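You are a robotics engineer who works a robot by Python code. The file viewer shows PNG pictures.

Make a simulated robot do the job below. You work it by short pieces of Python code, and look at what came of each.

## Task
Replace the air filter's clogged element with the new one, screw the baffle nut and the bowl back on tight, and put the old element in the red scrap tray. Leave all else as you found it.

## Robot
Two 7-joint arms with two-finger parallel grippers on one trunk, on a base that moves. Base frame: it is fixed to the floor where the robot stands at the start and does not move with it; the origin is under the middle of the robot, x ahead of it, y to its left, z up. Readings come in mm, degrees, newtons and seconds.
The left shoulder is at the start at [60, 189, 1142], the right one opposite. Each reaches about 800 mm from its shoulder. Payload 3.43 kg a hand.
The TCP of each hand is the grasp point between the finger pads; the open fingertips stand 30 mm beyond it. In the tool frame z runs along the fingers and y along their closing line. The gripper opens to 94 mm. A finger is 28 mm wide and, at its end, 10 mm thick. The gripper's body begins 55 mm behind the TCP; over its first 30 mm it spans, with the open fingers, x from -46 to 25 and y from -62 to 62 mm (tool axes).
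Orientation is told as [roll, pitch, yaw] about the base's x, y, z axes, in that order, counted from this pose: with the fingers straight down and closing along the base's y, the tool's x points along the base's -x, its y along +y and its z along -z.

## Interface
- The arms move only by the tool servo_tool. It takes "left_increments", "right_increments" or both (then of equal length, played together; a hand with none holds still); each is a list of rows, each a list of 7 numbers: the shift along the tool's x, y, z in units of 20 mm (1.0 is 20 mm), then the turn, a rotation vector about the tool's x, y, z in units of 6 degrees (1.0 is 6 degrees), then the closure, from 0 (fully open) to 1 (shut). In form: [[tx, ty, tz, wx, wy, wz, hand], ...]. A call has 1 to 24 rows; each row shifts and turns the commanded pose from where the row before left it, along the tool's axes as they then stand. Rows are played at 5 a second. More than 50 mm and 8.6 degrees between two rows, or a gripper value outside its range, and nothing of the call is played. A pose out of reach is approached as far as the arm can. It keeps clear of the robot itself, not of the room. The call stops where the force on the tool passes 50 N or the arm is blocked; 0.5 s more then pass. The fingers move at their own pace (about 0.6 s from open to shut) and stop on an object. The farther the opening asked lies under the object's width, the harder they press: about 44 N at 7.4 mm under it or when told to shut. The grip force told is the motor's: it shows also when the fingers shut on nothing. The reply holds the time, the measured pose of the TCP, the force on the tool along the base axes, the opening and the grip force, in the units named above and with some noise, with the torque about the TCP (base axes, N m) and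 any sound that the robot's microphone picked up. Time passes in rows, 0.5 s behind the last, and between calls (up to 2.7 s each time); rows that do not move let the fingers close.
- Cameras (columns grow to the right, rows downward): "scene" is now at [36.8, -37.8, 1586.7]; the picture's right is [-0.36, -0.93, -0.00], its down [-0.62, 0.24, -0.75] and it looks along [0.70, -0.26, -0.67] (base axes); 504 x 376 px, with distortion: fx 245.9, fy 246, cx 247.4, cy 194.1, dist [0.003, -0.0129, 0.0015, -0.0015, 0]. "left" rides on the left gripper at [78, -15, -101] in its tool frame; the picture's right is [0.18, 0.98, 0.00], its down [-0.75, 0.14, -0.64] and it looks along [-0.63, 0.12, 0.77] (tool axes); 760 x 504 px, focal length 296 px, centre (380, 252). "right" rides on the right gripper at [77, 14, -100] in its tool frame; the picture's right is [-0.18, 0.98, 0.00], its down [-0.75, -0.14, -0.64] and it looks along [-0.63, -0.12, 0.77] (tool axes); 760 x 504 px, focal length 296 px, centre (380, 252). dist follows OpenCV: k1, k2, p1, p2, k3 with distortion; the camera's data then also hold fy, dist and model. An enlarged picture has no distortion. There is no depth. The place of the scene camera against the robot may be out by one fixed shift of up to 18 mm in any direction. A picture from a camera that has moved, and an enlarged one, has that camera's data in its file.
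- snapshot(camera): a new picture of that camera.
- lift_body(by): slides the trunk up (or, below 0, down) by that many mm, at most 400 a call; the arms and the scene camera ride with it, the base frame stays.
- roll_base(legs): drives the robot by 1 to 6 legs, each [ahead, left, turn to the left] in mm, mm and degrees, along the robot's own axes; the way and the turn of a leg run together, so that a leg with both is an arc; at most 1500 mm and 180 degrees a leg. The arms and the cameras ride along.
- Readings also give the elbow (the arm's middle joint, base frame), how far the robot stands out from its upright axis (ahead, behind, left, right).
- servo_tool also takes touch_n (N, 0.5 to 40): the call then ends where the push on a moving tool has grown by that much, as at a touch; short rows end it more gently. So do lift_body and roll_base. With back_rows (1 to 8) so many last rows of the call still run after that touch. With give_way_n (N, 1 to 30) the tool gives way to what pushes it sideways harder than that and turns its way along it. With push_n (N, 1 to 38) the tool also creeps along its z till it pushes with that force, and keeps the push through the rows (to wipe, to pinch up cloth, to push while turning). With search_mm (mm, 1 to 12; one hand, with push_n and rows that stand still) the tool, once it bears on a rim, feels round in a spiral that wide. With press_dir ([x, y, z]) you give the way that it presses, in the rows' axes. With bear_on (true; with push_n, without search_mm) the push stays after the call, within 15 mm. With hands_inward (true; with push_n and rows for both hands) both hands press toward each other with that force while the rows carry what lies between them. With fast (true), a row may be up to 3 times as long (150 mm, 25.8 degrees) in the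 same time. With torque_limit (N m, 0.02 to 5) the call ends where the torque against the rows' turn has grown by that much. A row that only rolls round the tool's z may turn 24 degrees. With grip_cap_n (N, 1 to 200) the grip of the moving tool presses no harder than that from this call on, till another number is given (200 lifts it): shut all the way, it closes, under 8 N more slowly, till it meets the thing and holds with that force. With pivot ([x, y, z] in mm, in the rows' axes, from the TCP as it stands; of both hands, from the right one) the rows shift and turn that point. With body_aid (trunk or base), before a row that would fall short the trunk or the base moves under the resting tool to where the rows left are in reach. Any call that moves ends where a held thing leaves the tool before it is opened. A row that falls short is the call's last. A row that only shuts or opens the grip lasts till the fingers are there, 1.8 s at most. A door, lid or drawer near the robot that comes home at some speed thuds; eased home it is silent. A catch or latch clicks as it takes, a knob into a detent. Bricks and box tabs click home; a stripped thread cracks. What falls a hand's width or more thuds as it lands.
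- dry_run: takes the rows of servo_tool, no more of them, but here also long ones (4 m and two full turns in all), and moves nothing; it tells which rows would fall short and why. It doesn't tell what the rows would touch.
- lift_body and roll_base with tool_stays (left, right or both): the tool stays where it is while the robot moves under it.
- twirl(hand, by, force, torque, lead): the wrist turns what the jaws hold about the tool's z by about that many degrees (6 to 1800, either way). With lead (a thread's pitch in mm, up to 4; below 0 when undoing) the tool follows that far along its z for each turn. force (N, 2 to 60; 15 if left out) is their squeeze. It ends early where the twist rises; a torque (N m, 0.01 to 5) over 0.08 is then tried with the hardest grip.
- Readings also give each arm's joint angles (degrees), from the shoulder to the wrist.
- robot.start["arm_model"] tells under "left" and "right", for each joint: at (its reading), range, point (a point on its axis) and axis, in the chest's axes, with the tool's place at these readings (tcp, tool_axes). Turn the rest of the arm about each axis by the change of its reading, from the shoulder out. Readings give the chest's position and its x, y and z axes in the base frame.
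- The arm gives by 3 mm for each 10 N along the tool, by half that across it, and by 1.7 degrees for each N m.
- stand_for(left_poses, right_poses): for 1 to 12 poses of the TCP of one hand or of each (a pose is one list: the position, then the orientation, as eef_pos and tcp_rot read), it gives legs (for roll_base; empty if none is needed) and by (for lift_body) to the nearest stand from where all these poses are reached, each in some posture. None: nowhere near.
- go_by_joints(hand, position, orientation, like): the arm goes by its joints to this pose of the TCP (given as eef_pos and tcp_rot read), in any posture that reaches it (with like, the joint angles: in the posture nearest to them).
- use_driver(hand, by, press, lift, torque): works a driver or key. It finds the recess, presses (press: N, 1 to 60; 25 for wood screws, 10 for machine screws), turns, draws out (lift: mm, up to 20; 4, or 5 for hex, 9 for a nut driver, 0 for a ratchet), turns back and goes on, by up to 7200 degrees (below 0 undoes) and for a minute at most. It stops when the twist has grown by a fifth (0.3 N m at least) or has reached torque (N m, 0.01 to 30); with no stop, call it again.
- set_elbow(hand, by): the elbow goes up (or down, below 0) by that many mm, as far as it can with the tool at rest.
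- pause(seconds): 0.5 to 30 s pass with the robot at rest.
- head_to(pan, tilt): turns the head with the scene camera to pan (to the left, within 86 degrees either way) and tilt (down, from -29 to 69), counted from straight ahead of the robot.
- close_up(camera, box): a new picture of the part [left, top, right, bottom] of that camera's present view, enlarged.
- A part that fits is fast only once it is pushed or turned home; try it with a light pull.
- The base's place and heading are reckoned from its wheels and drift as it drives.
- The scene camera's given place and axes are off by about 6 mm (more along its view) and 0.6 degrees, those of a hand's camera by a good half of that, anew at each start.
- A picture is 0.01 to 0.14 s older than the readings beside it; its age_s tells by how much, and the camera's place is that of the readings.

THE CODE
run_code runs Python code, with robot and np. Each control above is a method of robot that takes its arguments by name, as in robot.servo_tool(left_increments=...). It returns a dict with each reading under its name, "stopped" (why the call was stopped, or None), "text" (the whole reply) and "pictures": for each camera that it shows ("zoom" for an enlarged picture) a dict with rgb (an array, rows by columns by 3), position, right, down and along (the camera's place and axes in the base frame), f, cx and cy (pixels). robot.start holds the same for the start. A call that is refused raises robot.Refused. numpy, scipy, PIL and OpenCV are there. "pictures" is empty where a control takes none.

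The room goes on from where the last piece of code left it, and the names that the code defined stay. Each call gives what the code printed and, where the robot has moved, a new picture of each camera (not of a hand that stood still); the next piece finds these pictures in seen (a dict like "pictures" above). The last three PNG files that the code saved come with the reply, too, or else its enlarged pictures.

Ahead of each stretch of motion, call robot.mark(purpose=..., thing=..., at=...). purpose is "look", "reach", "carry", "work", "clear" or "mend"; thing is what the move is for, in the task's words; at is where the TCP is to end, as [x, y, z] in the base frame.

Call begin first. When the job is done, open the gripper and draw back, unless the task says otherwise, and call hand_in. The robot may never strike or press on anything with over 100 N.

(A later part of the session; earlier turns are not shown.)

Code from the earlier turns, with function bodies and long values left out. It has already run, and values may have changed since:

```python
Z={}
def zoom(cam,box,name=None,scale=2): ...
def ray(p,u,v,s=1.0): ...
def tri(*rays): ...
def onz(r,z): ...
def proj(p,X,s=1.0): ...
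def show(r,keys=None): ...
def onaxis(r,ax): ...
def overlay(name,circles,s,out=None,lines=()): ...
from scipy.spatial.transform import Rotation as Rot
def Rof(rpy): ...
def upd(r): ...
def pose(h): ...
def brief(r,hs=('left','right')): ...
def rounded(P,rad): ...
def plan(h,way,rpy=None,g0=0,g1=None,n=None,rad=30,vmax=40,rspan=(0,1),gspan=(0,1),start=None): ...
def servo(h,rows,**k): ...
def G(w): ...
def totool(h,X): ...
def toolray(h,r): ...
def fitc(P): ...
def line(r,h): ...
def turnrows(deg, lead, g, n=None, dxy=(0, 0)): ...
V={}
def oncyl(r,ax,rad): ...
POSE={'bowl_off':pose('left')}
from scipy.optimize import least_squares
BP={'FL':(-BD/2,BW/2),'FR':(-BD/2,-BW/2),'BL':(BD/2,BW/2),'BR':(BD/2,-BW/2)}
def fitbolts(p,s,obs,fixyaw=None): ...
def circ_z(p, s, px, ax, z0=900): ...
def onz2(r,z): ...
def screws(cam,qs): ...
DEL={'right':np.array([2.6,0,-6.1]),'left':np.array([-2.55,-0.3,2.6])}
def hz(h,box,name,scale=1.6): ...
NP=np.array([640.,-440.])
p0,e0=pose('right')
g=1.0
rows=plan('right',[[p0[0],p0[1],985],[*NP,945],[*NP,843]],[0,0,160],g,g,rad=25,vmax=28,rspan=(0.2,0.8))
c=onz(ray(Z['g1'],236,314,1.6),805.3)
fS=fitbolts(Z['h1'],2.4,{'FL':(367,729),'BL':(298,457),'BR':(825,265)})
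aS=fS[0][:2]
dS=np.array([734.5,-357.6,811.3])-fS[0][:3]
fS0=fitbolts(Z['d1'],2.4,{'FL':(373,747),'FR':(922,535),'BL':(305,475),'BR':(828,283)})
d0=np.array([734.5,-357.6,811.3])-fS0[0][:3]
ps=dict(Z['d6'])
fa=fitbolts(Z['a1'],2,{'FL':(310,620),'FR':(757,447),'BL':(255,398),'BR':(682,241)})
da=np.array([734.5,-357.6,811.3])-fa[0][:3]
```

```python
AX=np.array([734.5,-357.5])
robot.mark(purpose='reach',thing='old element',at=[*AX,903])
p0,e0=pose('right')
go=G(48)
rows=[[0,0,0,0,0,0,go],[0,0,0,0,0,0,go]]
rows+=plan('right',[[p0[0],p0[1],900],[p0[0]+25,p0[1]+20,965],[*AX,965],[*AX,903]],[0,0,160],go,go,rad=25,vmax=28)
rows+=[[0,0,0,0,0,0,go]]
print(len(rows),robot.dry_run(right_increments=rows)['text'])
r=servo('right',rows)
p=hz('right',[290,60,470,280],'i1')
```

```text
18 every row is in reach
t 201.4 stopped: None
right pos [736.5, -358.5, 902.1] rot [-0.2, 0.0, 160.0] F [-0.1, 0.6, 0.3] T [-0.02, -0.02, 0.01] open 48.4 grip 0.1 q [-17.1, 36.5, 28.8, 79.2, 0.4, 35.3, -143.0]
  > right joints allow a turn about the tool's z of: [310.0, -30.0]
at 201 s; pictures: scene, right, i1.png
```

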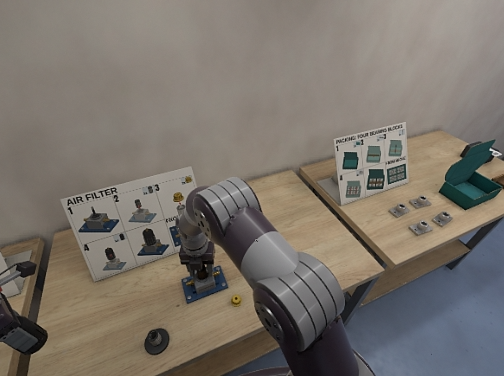

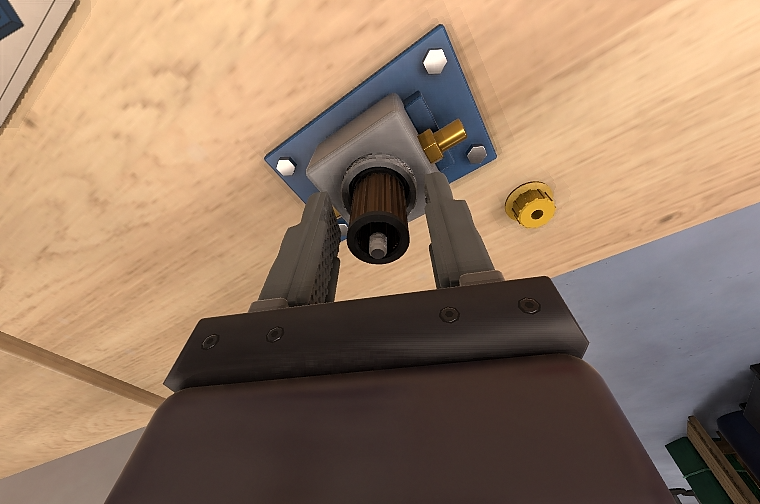

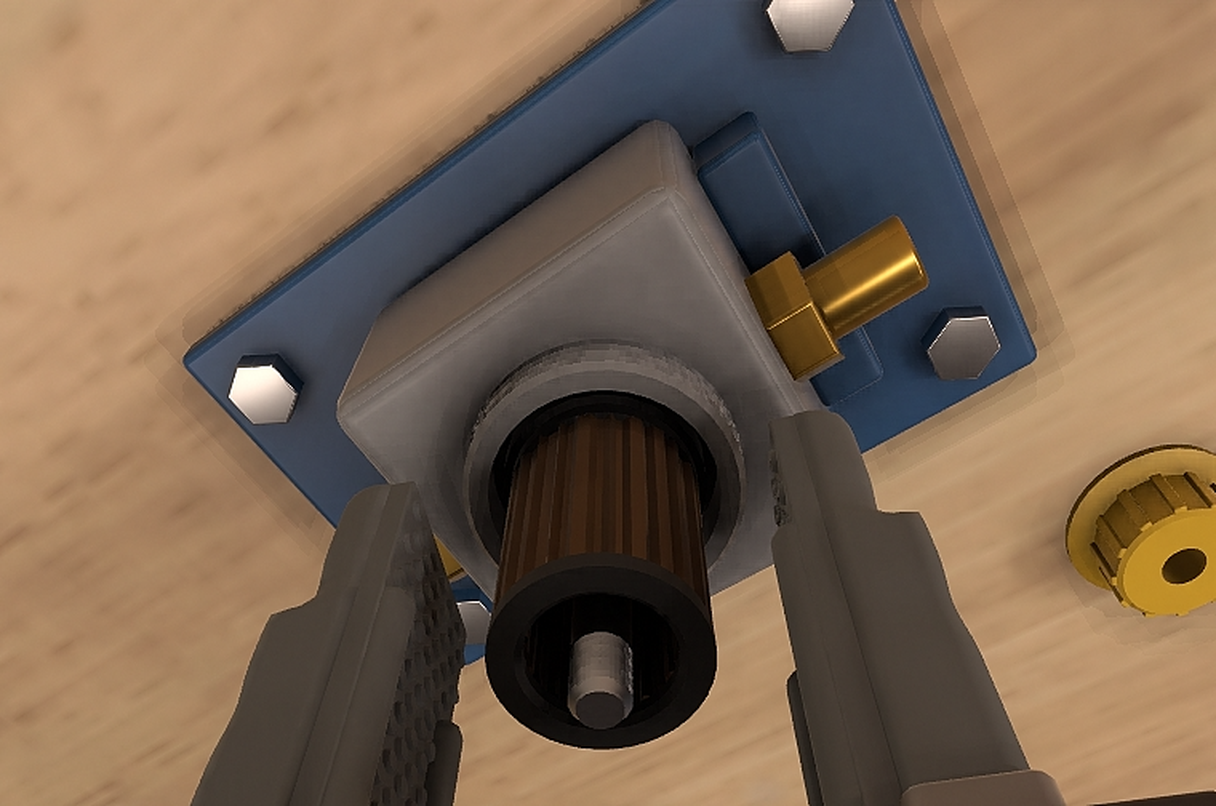

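```python
def tr(name,q,s=1.6,ps=None,h='right'):
    p,e=ps if ps is not None else pose(h); R=Rof(e); o,d=ray(Z[name],*q,s); return R.T@(o-p),R.T@d
print('nut hole at grip (tool)',onz(tr('f0',(605,716),ps=POSE['nut_grip0']),16.6),onz(tr('f3',(605,712),ps=POSE['nut_off']),16.6))
zt=pose('right')[0][2]
print('stud top (tool)',onz(tr('i1',(601,709)),zt-908))
print('elem top (tool)',fitc([onz2(tr('i1',q),zt-900.5) for q in [(486,660),(515,722),(600,748),(680,720),(716,655),(680,590),(603,566),(520,595)]]))
print('collar (tool)',fitc([onz2(tr('i1',q),zt-859.8) for q in [(470,480),(500,405),(600,363),(700,400),(740,475),(722,555),(490,550)]]))
f=fitbolts(Z['i1'],1.6,{'BL':(262,394),'FR':(964,347),'BR':(809,15)});print(f)
pr=dict(Z['d5']);pr['position']=pr['position']+Rof([0,0,0])@DEL['right']
for z in (820,825,830): print(z,onz(ray(pr,300,207,1.6),z),onz(ray(pr,424,525,1.6),z))
z7=dict(Z['z7']); f0=fitbolts(Z['z2'],2,{'FL':(360,652),'FR':(727,536),'BL':(275,501)}); print(f0)
z7['position']=z7['position']+np.array([734.5,-357.6,811.3])-f0[0][:3]
print([onz(ray(z7,*q,2),825) for q in [(140,312),(560,200),(757,397),(305,535)]])
```

```text
nut hole at grip (tool) [-0.9 -0.6 16.6] [-0.7 -1.6 16.6]
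stud top (tool) [-4.8 -2.8 -5.9]
elem top (tool) (array([-3.73, -2.75]), 14.26, array([-0.09,  0.45, -0.08, -0.37,  0.15,  0.24,  0.04, -0.34]))
collar (tool) (array([-3.05, -2.03]), 20.85, array([-0.18,  0.31,  0.15, -0.24, -0.29,  0.4 , -0.16]))
(array([ 732.7 , -354.43,  809.14,    2.3 ]), array([ 2.1,  1.2, -2.7,  3.2,  0.6, -3.6]))
820 [ 784.8 -511.   820. ] [ 893.1 -508.3  820. ]
825 [ 782.3 -509.4  825. ] [ 888.9 -506.7  825. ]
830 [ 779.8 -507.7  830. ] [ 884.6 -505.1  830. ]
(array([ 733.32, -348.41,  816.47,    2.01]), array([-0.2, -1.2,  0.5,  0.1, -0.2,  1.2]))
[array([ 892.6, -509.2,  825. ]), array([ 897. , -653.8,  825. ]), array([ 792.7, -659.4,  825. ]), array([ 784.9, -509.1,  825. ])]
at 201 s; pictures: none, as the robot has not moved
```

```python
cams=[]
for nm,ps in [('f0',POSE['nut_grip0']),('f3',POSE['nut_off']),('g1',POSE['nut_down']),('i1',pose('right'))]:
    p=Z[nm];R=Rof(ps[1]);M=R.T@np.c_[p['right'],p['down'],p['along']]
    cams.append((R.T@(p['position']-ps[0]),M)); print(nm,np.round(cams[-1][0],1),np.round(M.T.ravel(),4))
Mr=Rot.from_matrix(np.array([c[1] for c in cams])).mean().as_matrix()
CAM={'right':[np.array([80.0,14.0,-106.3]),Mr]}
def TC(name,h='right'):
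    p=dict(Z[name]); c,M=CAM[h]; p['position']=c.copy(); p['right'],p['down'],p['along']=M[:,0],M[:,1],M[:,2]; return p
def fitbolts_t(name,obs,yaw0,h='right',s=1.6):
    p=TC(name,h)
    def res(x):
        R=Rof([0,0,x[3]]);out=[]
        for k,q in obs.items():
            X=x[:3]+R.T@np.array([*BP[k],0]); out+=list(np.array(proj(p,X,s))-q)
        return out
    f=least_squares(res,[0,0,120,yaw0]); return f.x.round(2),np.round(f.fun,1)
OB={'f1':({'FL':(964,135),'FR':(232,197),'BL':(930,515),'BR':(319,558)},6),
    'f2':({'BL':(228,325),'FR':(975,398),'BR':(875,22)},167),
    'i1':({'BL':(262,394),'FR':(964,347),'BR':(809,15)},158)}
for k,(o,y) in OB.items(): print(k,fitbolts_t(k,o,y))
print('hole f1',onz(ray(TC('f1'),605,716,1.6),16.6),'f2',onz(ray(TC('f2'),608,715,1.6),16.6))
print('stud i1',onz(ray(TC('i1'),601,709,1.6),-5.9))
```

```text
f0 [  79.1   14.5 -105.6] [-1.820e-01  9.833e-01 -8.000e-04 -7.546e-01 -1.401e-01 -6.412e-01
 -6.305e-01 -1.162e-01  7.674e-01]
f3 [  79.5   13.8 -106.5] [-0.1858  0.9826 -0.0013 -0.7533 -0.1432 -0.6418 -0.6308 -0.1182  0.7669]
g1 [  79.5   13.1 -105.2] [-0.1826  0.9831  0.0013 -0.7534 -0.1391 -0.6428 -0.6319 -0.1183  0.766 ]
i1 [  77.4   13.5 -105.4] [-0.1827  0.9832  0.001  -0.7547 -0.1397 -0.6409 -0.6299 -0.1178  0.7676]
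f1 (array([ -1.1 ,  -1.13, 125.65,   6.19]), array([-1.1, -0.5,  0.8, -0.9,  0.5,  0.8, -0.2,  0.9]))
f2 (array([ -2.28,  -1.42, 131.07, 167.4 ]), array([ 1.8,  0.9, -2.3,  2.9,  0.4, -3.3]))
i1 (array([ -2.63,  -1.56,  92.1 , 157.79]), array([ 1.9,  1.4, -3.1,  2.9,  1. , -3.5]))
hole f1 [-0.5 -1.4 16.6] f2 [-0.5 -1.  16.6]
stud i1 [-3.2 -2.4 -5.9]
at 201 s; pictures: none, as the robot has not moved
```

```python
CAM['right'][0]=np.array([80.5,15.2,-106.3])
robot.mark(purpose='work',thing='old element',at=[*AX,902])
rows=[[-2.3/20,-0.7/20,0,0,0,0,G(42)],[0,0,0,0,0,0,1],[0,0,0,0,0,0,1],[0,0,0,0,0,0,1]]
r=servo('right',rows,grip_cap_n=15)
p=hz('right',[290,60,470,280],'i2'); POSE['old_grip']=pose('right')
```

```text
t 203.7 stopped: None
right pos [732.1, -356.6, 902.6] rot [-0.2, -0.3, 160.1] F [-1.4, -0.6, 3.7] T [0.02, 0.08, -0.04] open 28.7 grip 12.5 q [-17.4, 36.4, 28.7, 79.3, 0.6, 35.6, -143.0]
  > right joints allow a turn about the tool's z of: [310.0, -30.0]
at 204 s; pictures: scene, right, i2.png
```

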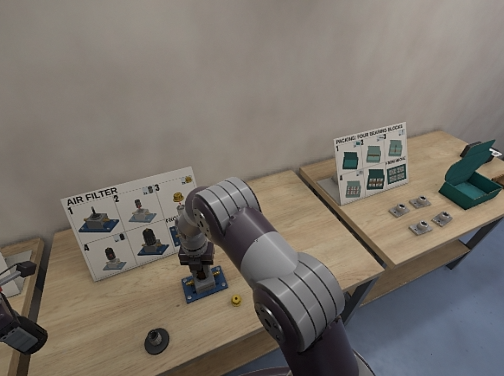

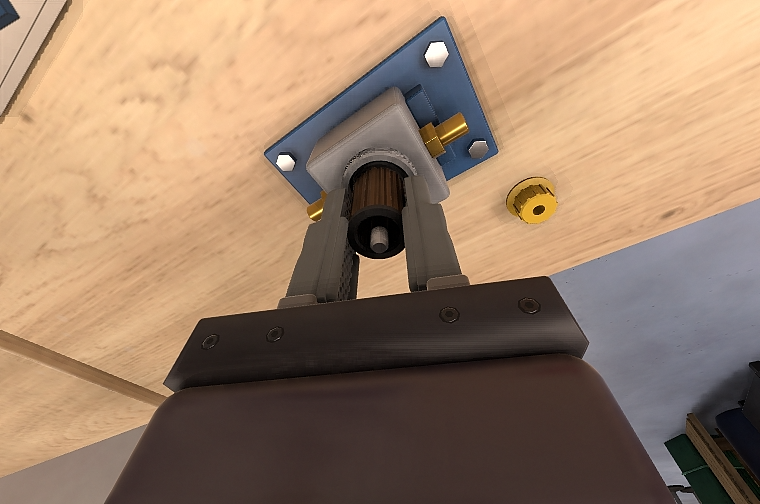

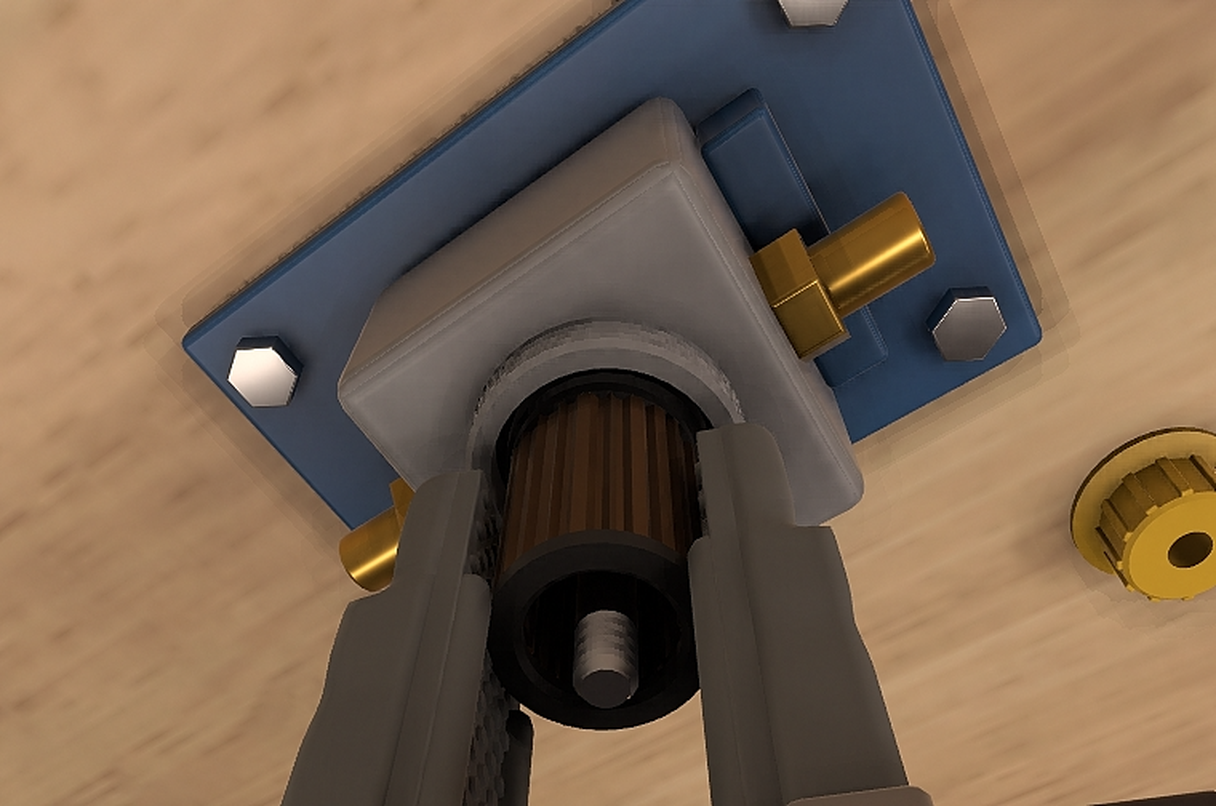

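```python
TP=np.array([836.,-580.])
p0,e0=pose('right')
rows=plan('right',[[p0[0],p0[1],985],[*TP,935],[*TP,857]],[0,0,150],1,1,rad=20,vmax=28,rspan=(0.3,0.85))
print(len(rows),robot.dry_run(right_increments=rows)['text'])
robot.mark(purpose='carry',thing='old element',at=[*TP,847])
r=servo('right',rows)
if r['stopped'] is None:
    r=servo('right',[[0,0,0.125,0,0,0,1]]*8,touch_n=2.5)
p=hz('right',[290,60,470,280],'j1')
```

```text
22 every row is in reach
t 208.4 stopped: None
right pos [837.7, -581.4, 855.7] rot [0.0, -0.1, 150.0] F [0.4, -0.2, -0.3] T [0.02, -0.03, -0.03] open 28.7 grip 12.3 q [10.1, 62.0, 17.0, 52.4, 0.0, 48.4, -160.0]
  > right joints allow a turn about the tool's z of: [330.0, -10.0]
t 209.9 stopped: stopped in row 5 (right hand): the force on the tool changed by as much as was asked; the commanded pose now lies on the row's line, as far along as the tool got
right pos [836.2, -581.7, 847.5] rot [0.0, -0.1, 150.0] F [-0.3, 0.6, -1.1] T [0.03, 0.02, 0.04] open 28.7 grip 12.8 q [10.1, 63.1, 17.0, 51.9, 0.1, 47.9, -160.0]
  > right joints allow a turn about the tool's z of: [330.0, -10.0]
  > stopped in row 5 (right hand): the force on the tool changed by as much as was asked; the commanded pose now lies on the row's line, as far along as the tool got
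at 210 s; pictures: scene, right, j1.png
```

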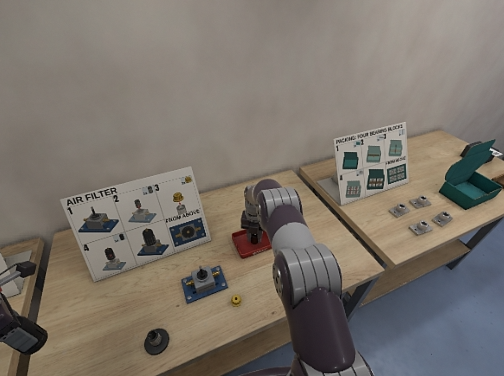

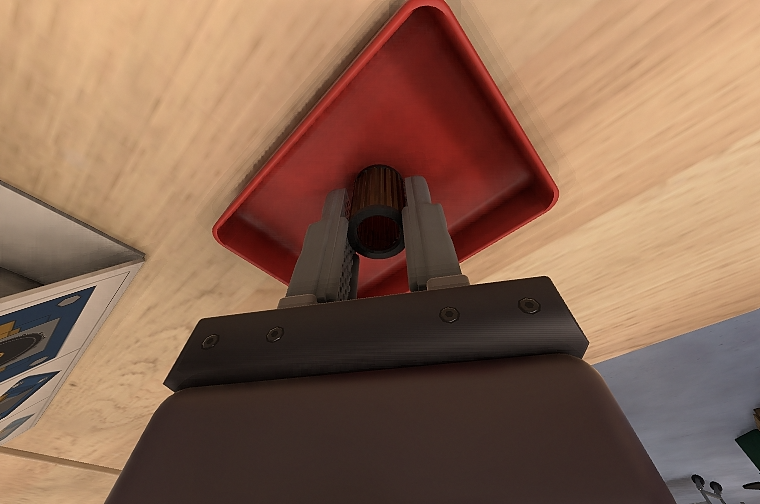

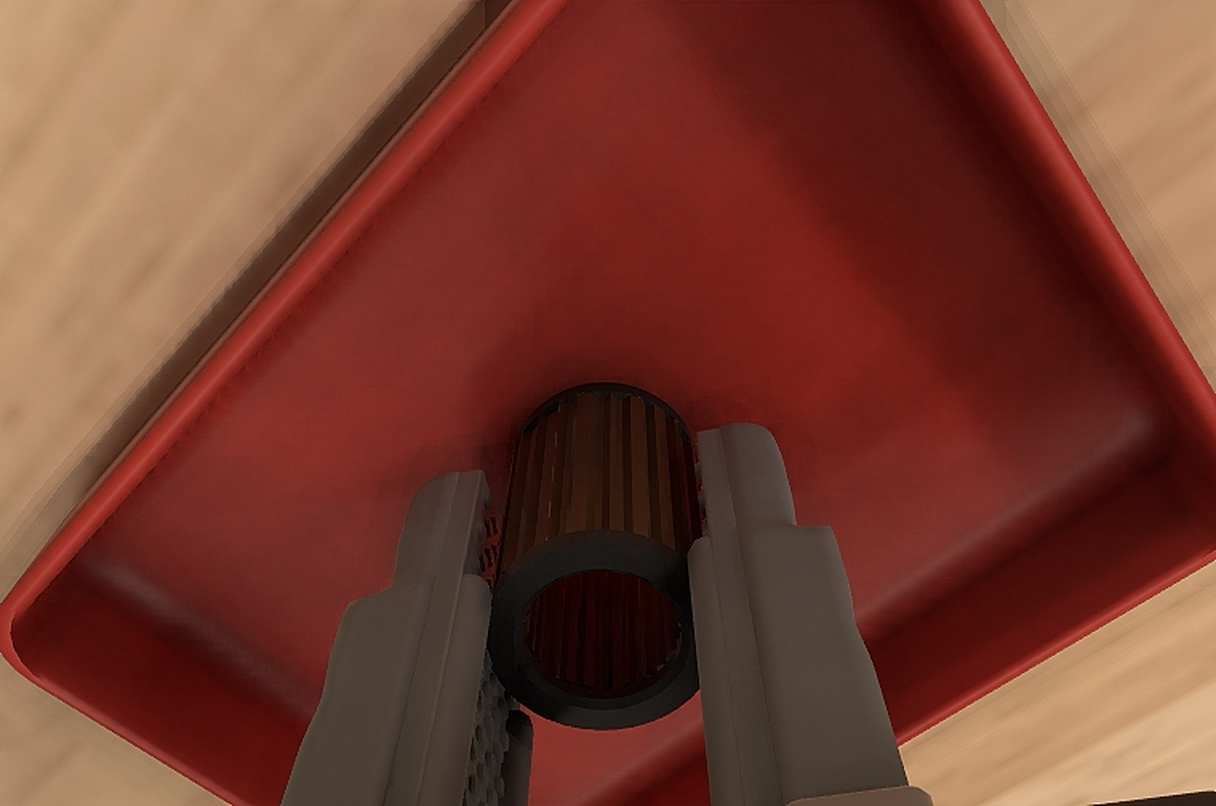

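```python
p=zoom('scene',[182,258,226,296],'k1',2.2)
NE=np.array([609.4,-190.2])
robot.mark(purpose='clear',thing='old element',at=[836,-581,930])
p0,e0=pose('right')
go=G(48)
rows=[[0,0,0,0,0,0,go],[0,0,0,0,0,0,go]]
r=upd(robot.servo_tool(right_increments=rows)); line(r,'right')
robot.mark(purpose='reach',thing='new element',at=[*NE,852.5])
rows=plan('right',[[p0[0],p0[1],950],[740,-420,975],[*NE,945],[*NE,852.5]],[0,0,160],go,go,rad=45,n=23,rspan=(0.2,0.8))
rows+=[[0,0,0,0,0,0,go]]
print(len(rows),np.linalg.norm(np.array(rows)[:,:3],axis=1).max()*20,robot.dry_run(right_increments=rows)['text'])
r=servo('right',rows)
p=hz('right',[290,60,470,280],'k2')
```

```text
210.6 None pos [836.0, -581.7, 847.4] rot [0.0, -0.2, 150.0] F [-0.1, 0.4, -0.2] T [0.02, -0.01, 0.02] o 47.5 g 0.1
24 40.46813645925651 every row is in reach
t 215.5 stopped: None
right pos [611.9, -188.0, 851.2] rot [-0.2, 0.2, 159.7] F [0.1, -1.2, -0.1] T [-0.02, -0.02, 0.0] open 47.5 grip 0.0 q [-45.5, 39.7, 33.2, 79.4, -0.5, 27.3, -113.6]
  > right joints allow a turn about the tool's z of: [280.0, -50.0]
at 216 s; pictures: scene, right, k1.png, k2.png
```

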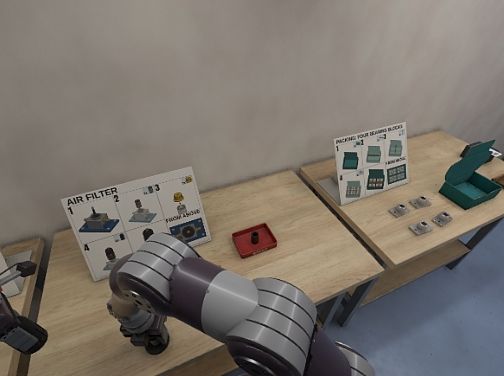

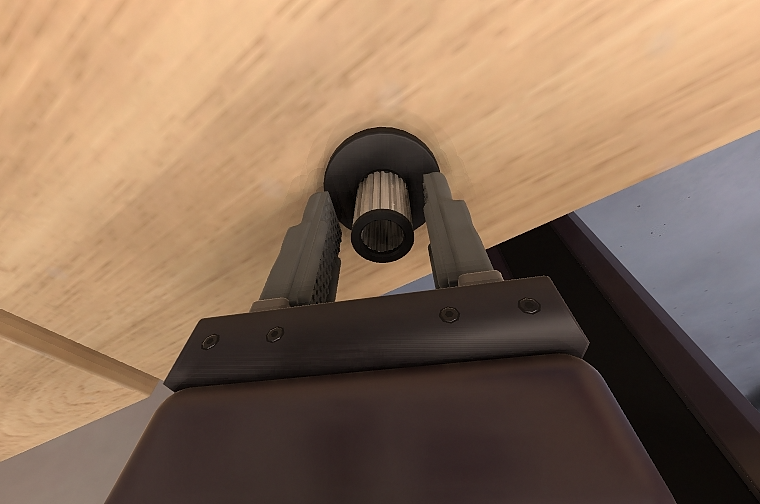

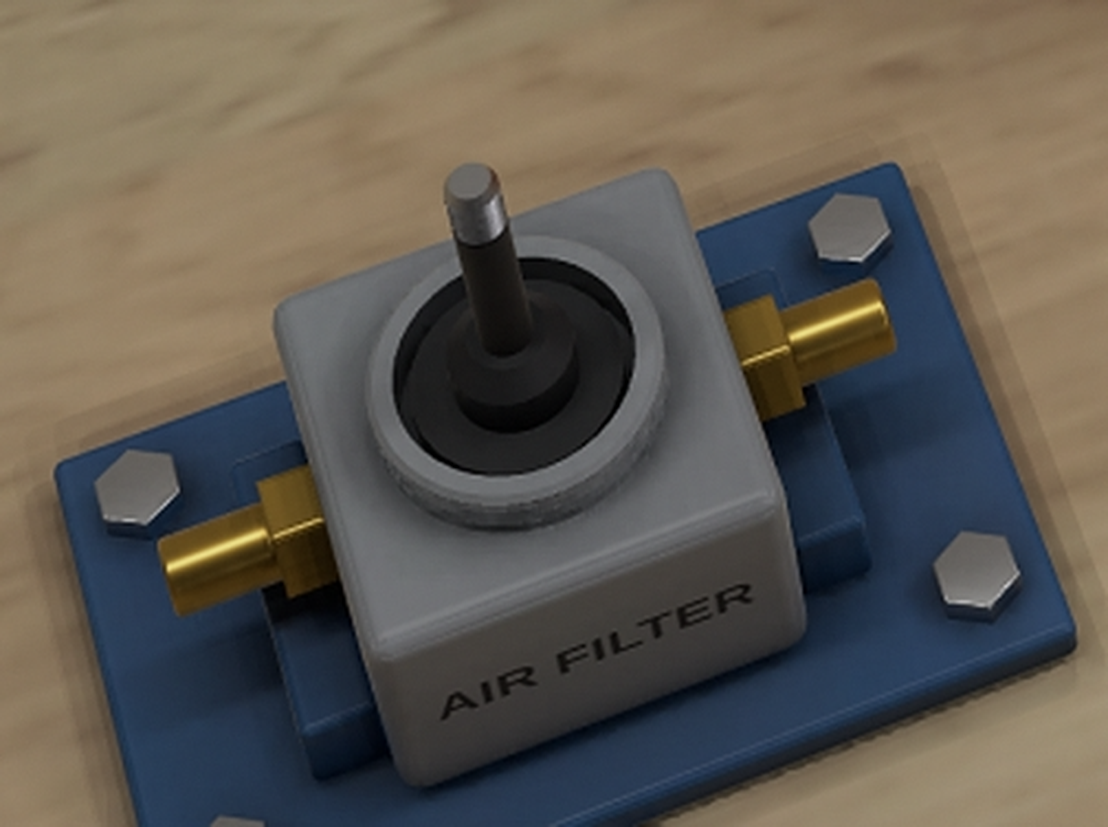

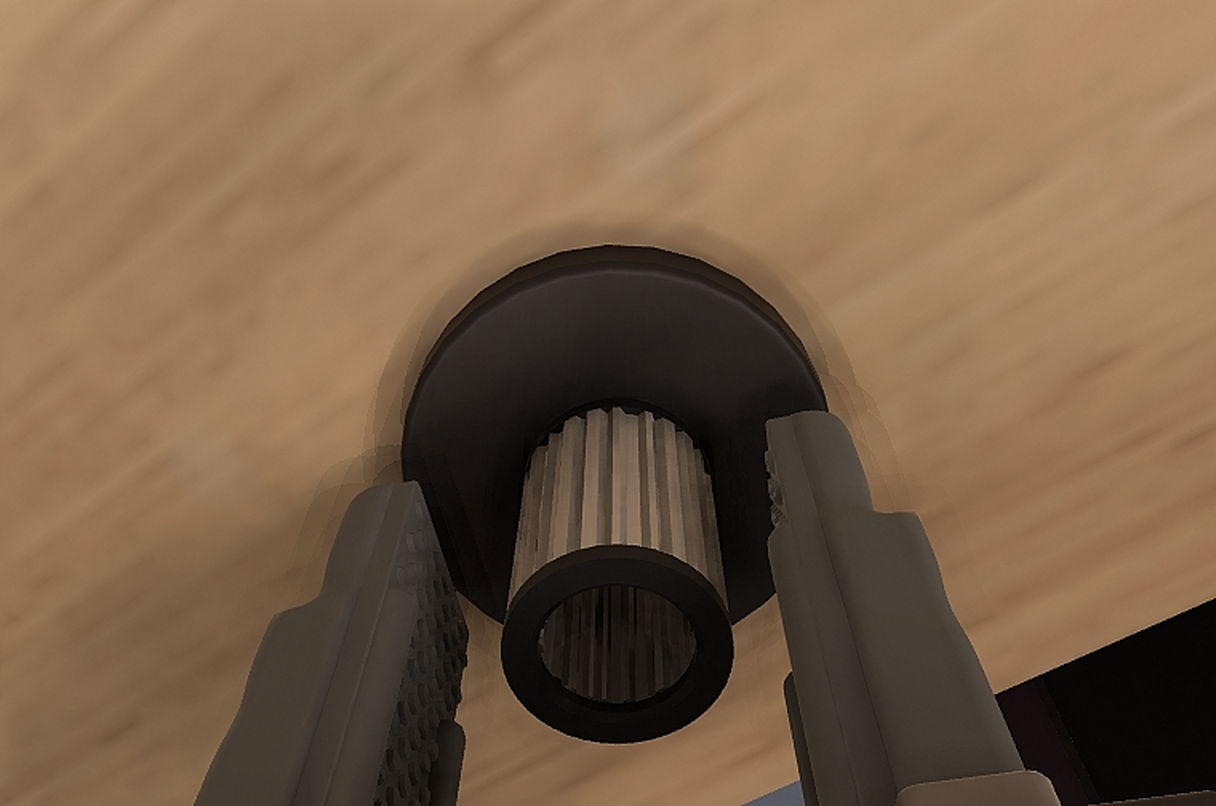

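```python
def fitring(name,px,rad,z0,h='right',s=1.6):
    p=TC(name,h)
    def res(x): return [np.linalg.norm(onz2(ray(p,*q,s),x[2])[:2]-x[:2])-rad for q in px]
    f=least_squares(res,[0,0,z0]); return f.x.round(2),np.round(f.fun,2)
k2px=[(501,655),(530,715),(617,743),(700,713),(734,650),(700,586),(617,558),(535,587)]
i1px=[(486,660),(515,722),(600,748),(680,720),(716,655),(680,590),(603,566),(520,595)]
print('new',fitring('k2',k2px,14.3,2)); print('old (before centring)',fitring('i1',i1px,14.3,2))
for z in (1,2,3): print(z,fitc([onz2(ray(TC('k2'),*q,1.6),z) for q in k2px])[:2],fitc([onz2(ray(TC('i1'),*q,1.6),z) for q in i1px])[:2])
print('bottom ring far edge new/old/old centred',onz(ray(TC('k2'),618,399,1.6),45),onz(ray(TC('i1'),605,404,1.6),45),onz(ray(TC('j1'),604,382,1.6),45))
print('top near edge new/old/old centred',onz(ray(TC('k2'),617,743,1.6),2),onz(ray(TC('i1'),600,748,1.6),2),onz(ray(TC('j1'),600,729,1.6),2))
```

```text
new (array([0.06, 1.23, 0.32]), array([-0.06,  0.25, -0.06, -0.21,  0.17,  0.02,  0.05, -0.16]))
old (before centring) (array([-1.  , -1.04,  0.93]), array([-0.1 ,  0.44, -0.07, -0.37,  0.14,  0.23,  0.04, -0.34]))
1 (array([-0.46,  1.14]), 14.39) (array([-1.06, -1.05]), 14.31)
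2 (array([-1.21,  1.01]), 14.52) (array([-1.82, -1.21]), 14.44)
3 (array([-1.97,  0.88]), 14.66) (array([-2.58, -1.36]), 14.57)
bottom ring far edge new/old/old centred [13.3  4.1 45. ] [12.9  2.1 45. ] [16.2  2.6 45. ]
top near edge new/old/old centred [-15.5  -1.5   2. ] [-15.9  -3.9   2. ] [-12.6  -3.3   2. ]
at 216 s; pictures: none, as the robot has not moved
```

```python
rows=[[-2.0/20,1.2/20,0,0,0,0,G(40)],[0,0,0,0,0,0,1],[0,0,0,0,0,0,1],[0,0,0,0,0,0,1]]
r=upd(robot.servo_tool(right_increments=rows,grip_cap_n=15)); line(r,'right')
p=hz('right',[290,60,470,280],'k3'); POSE['new_grip']=pose('right')
p0,e0=pose('right')
robot.mark(purpose='carry',thing='new element',at=[*AX,902])
rows=plan('right',[[p0[0],p0[1],950],[700,-311,990],[*AX,985],[*AX,962]],[0,0,160],1,1,rad=35,vmax=28)
rows+=[[0,0,0,0,0,0,1]]
print(len(rows),robot.dry_run(right_increments=rows)['text'])
if 27<r['right_opening']<31:
    r=servo('right',rows)
    p=hz('right',[270,30,490,280],'k4')
    p=zoom('scene',[172,240,236,305],'k5',2)
```

```text
217.8 None pos [608.1, -189.1, 852.8] rot [-0.2, 0.1, 160.1] F [0.0, -0.3, 0.8] T [0.0, 0.02, 0.0] o 28.2 g 13.2
18 every row is in reach
t 221.5 stopped: None
right pos [734.1, -357.3, 962.1] rot [0.0, 0.1, 160.1] F [0.2, 0.0, -0.8] T [0.03, 0.01, -0.01] open 28.2 grip 13.3 q [-17.5, 29.6, 26.4, 81.3, -0.3, 42.6, -142.3]
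  > right joints allow a turn about the tool's z of: [310.0, -30.0]
at 222 s; pictures: scene, right, k3.png, k4.png, k5.png
```

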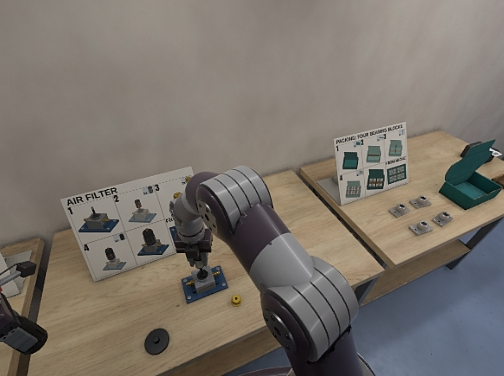

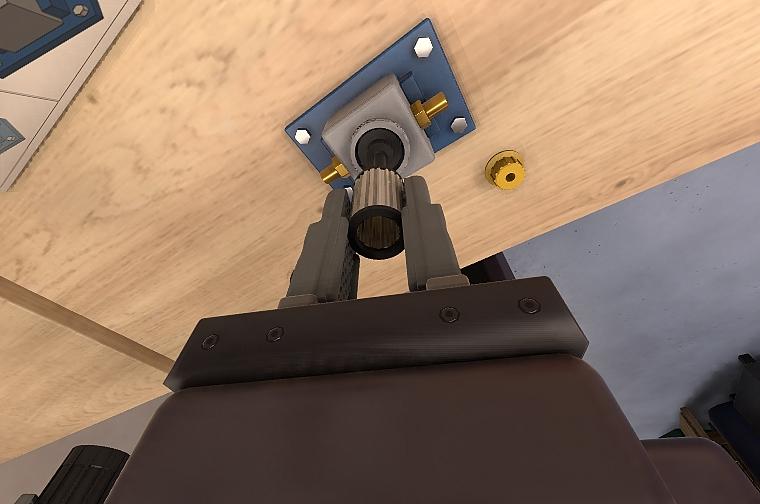

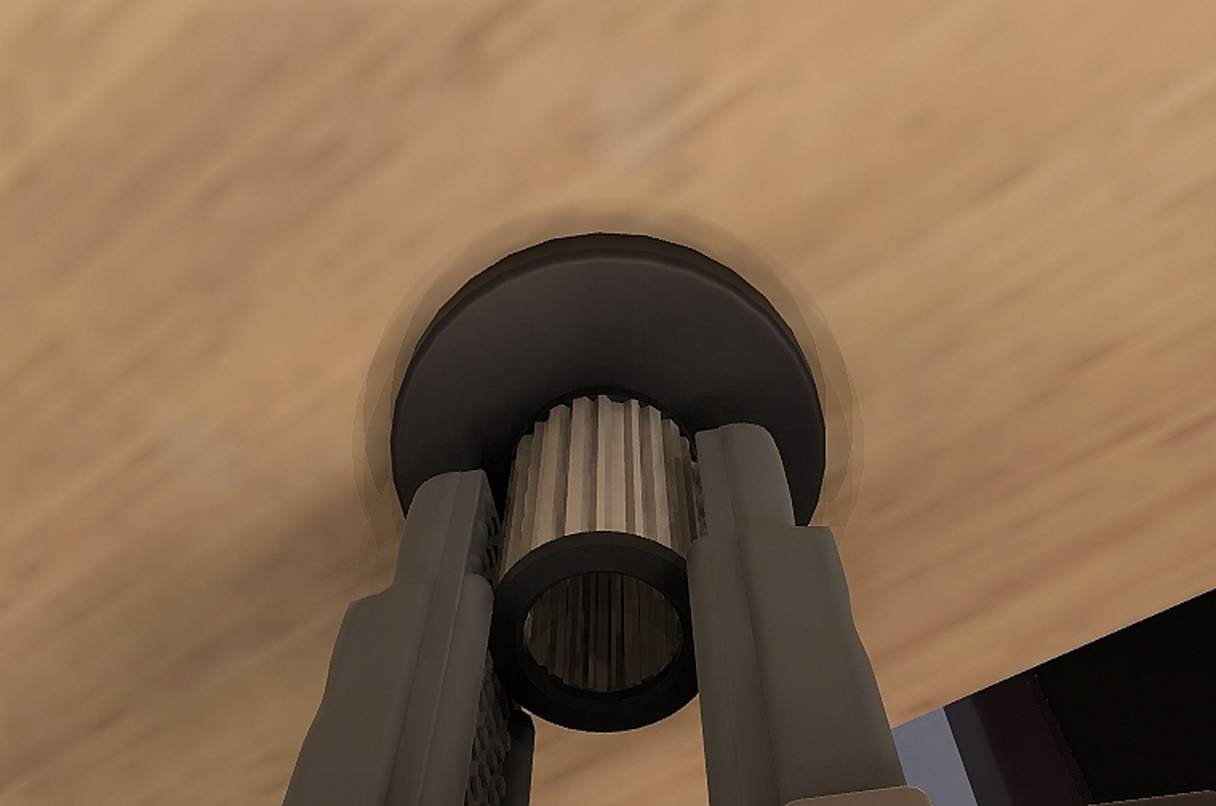

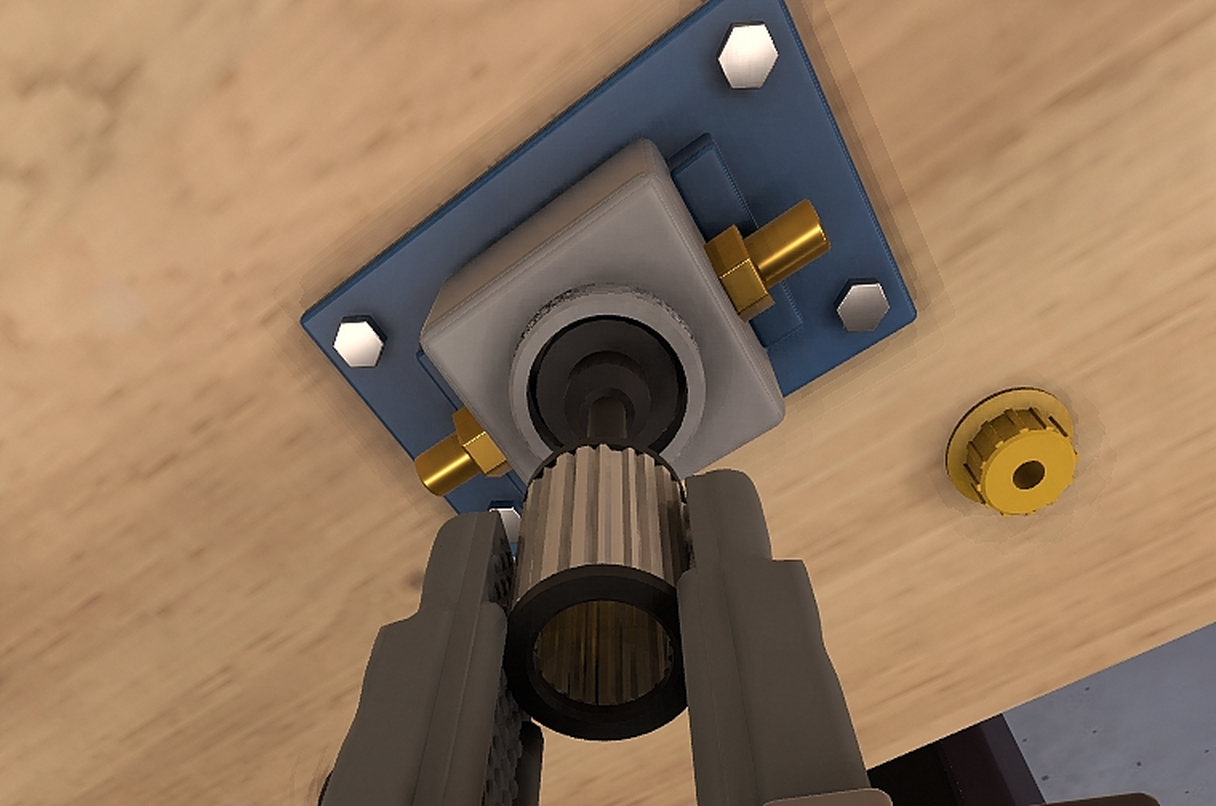

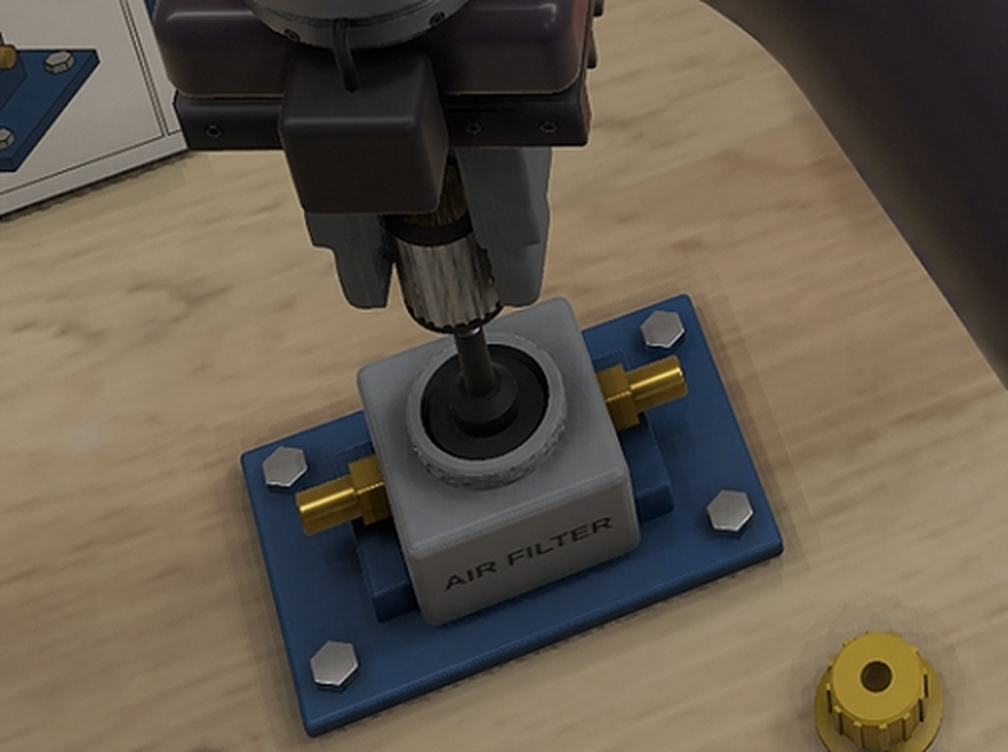

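```python
print('k4 bolts',fitbolts_t('k4',{'BL':(357,343),'FR':(862,306),'BR':(748,57)},158))
print('i2 mid',(onz(ray(TC('i2'),261,377,1.6),91.5)+onz(ray(TC('i2'),967,328,1.6),91.5))/2,'k4 mid',(onz(ray(TC('k4'),357,343,1.6),151)+onz(ray(TC('k4'),862,306,1.6),151))/2)
print('collar inner k4',fitc([onz2(ray(TC('k4'),*q,1.6),102.5) for q in [(528,390),(548,338),(607,315),(665,338),(687,390),(672,438),(545,440)]]))
print('collar inner i2',fitc([onz2(ray(TC('i2'),*q,1.6),43) for q in [(497,440),(530,395),(605,369),(675,392),(708,428)]]))
print('collar inner f1',fitc([onz2(ray(TC('f1'),*q,1.6),77) for q in [(485,470),(520,398),(605,364),(690,395),(727,470),(720,515),(497,520)]]))
```

```text
k4 bolts (array([ -0.25,  -0.24, 151.78, 157.74]), array([ 0.7, -0.1, -0.1,  1.2, -0.6, -1. ]))
i2 mid [ 1.9   0.65 91.5 ] k4 mid [ 1.50e-01 -3.00e-01  1.51e+02]
collar inner k4 (array([ 0.09, -0.01]), 17.67, array([-0.04,  0.27, -0.24,  0.02,  0.03,  0.05, -0.09]))
collar inner i2 (array([1.88, 0.04]), 17.31, array([-0.  , -0.02,  0.06, -0.09,  0.04]))
collar inner f1 (array([-0.  , -0.05]), 17.43, array([ 0.26,  0.01, -0.13,  0.01,  0.07, -0.  , -0.22]))
at 222 s; pictures: none, as the robot has not moved
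```

```python
rows=[[-0.4/20,0,0.25,0,0,0,1]]*3+[[0,0,0.25,0,0,0,1]]*7+[[0,0,0.15,0,0,0,1]]*2+[[0,0,0.1,0,0,0,1]]*6
r=servo('right',rows,touch_n=3.5)
p=hz('right',[290,60,470,280],'l1')
```

```text
t 225.2 stopped: stopped in row 16 (right hand): the force on the tool changed by as much as was asked; the commanded pose now lies on the row's line, as far along as the tool got
right pos [734.2, -357.0, 901.7] rot [0.0, 0.2, 160.1] F [-0.4, -0.1, -0.1] T [0.02, -0.01, 0.01] open 28.2 grip 13.3 q [-17.6, 36.0, 29.3, 79.1, -0.3, 35.4, -142.1]
  > right joints allow a turn about the tool's z of: [310.0, -30.0]
  > stopped in row 16 (right hand): the force on the tool changed by as much as was asked; the commanded pose now lies on the row's line, as far along as the tool got
at 225 s; pictures: scene, right, l1.png
```

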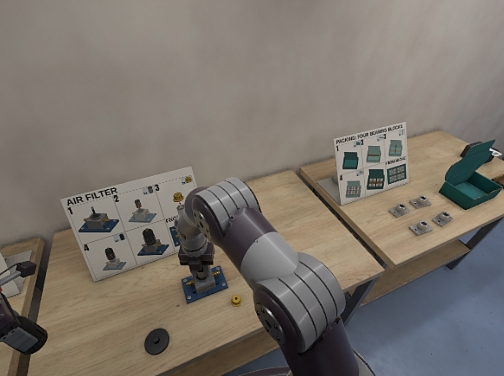

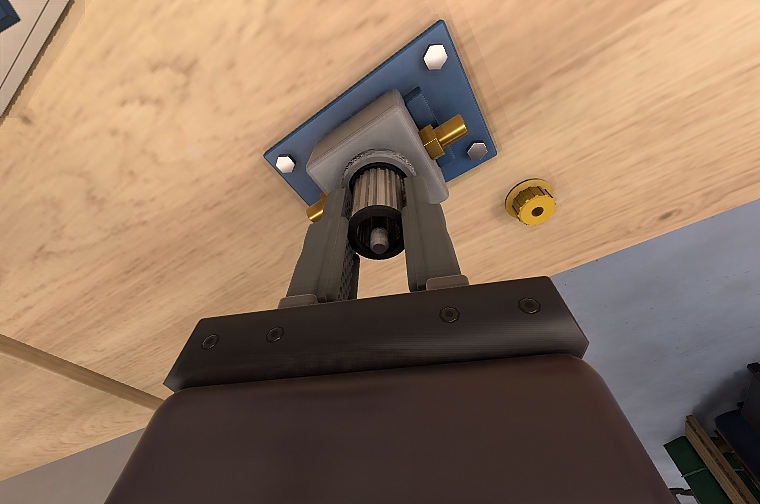

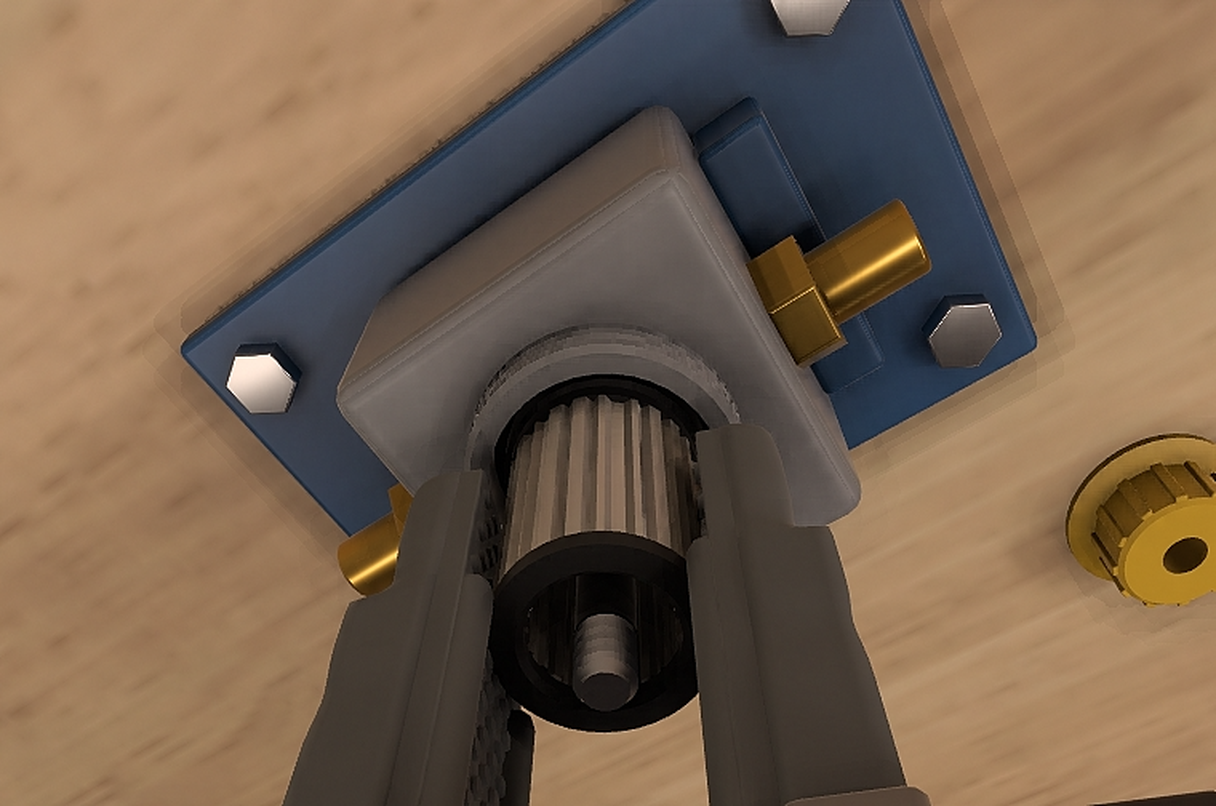

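```python
robot.mark(purpose='clear',thing='new element',at=[*AX,965])
go=G(46)
r=upd(robot.servo_tool(right_increments=[[0,0,0,0,0,0,go]]*2)); line(r,'right')
p0,e0=pose('right')
NP=np.array([640.4,-440.])
robot.mark(purpose='reach',thing='baffle nut',at=[*NP,837])
rows=plan('right',[[p0[0],p0[1],968],[NP[0]+25,NP[1]+20,962],[*NP,900],[*NP,838]],[0,0,160],go,go,rad=22,vmax=28)
rows+=[[0,0,0,0,0,0,go]]
print(len(rows),robot.dry_run(right_increments=rows)['text'])
r=servo('right',rows)
p=hz('right',[290,60,470,240],'m1')
p=zoom('scene',[172,252,236,308],'m2',2.4)
```

```text
226.0 None pos [731.8, -357.1, 903.1] rot [0.2, 0.2, 159.6] F [-0.7, 0.5, -0.1] T [-0.01, 0.01, -0.03] o 46.2 g 0.1
16 every row is in reach
t 229.4 stopped: None
right pos [640.9, -441.1, 838.0] rot [0.0, 0.1, 160.1] F [0.4, 0.0, 0.4] T [-0.03, -0.01, 0.03] open 46.2 grip 0.0 q [-8.5, 28.4, 44.0, 95.5, -0.3, 11.9, -151.1]
  > right joints allow a turn about the tool's z of: [320.0, -20.0]
at 229 s; pictures: scene, right, m1.png, m2.png
```

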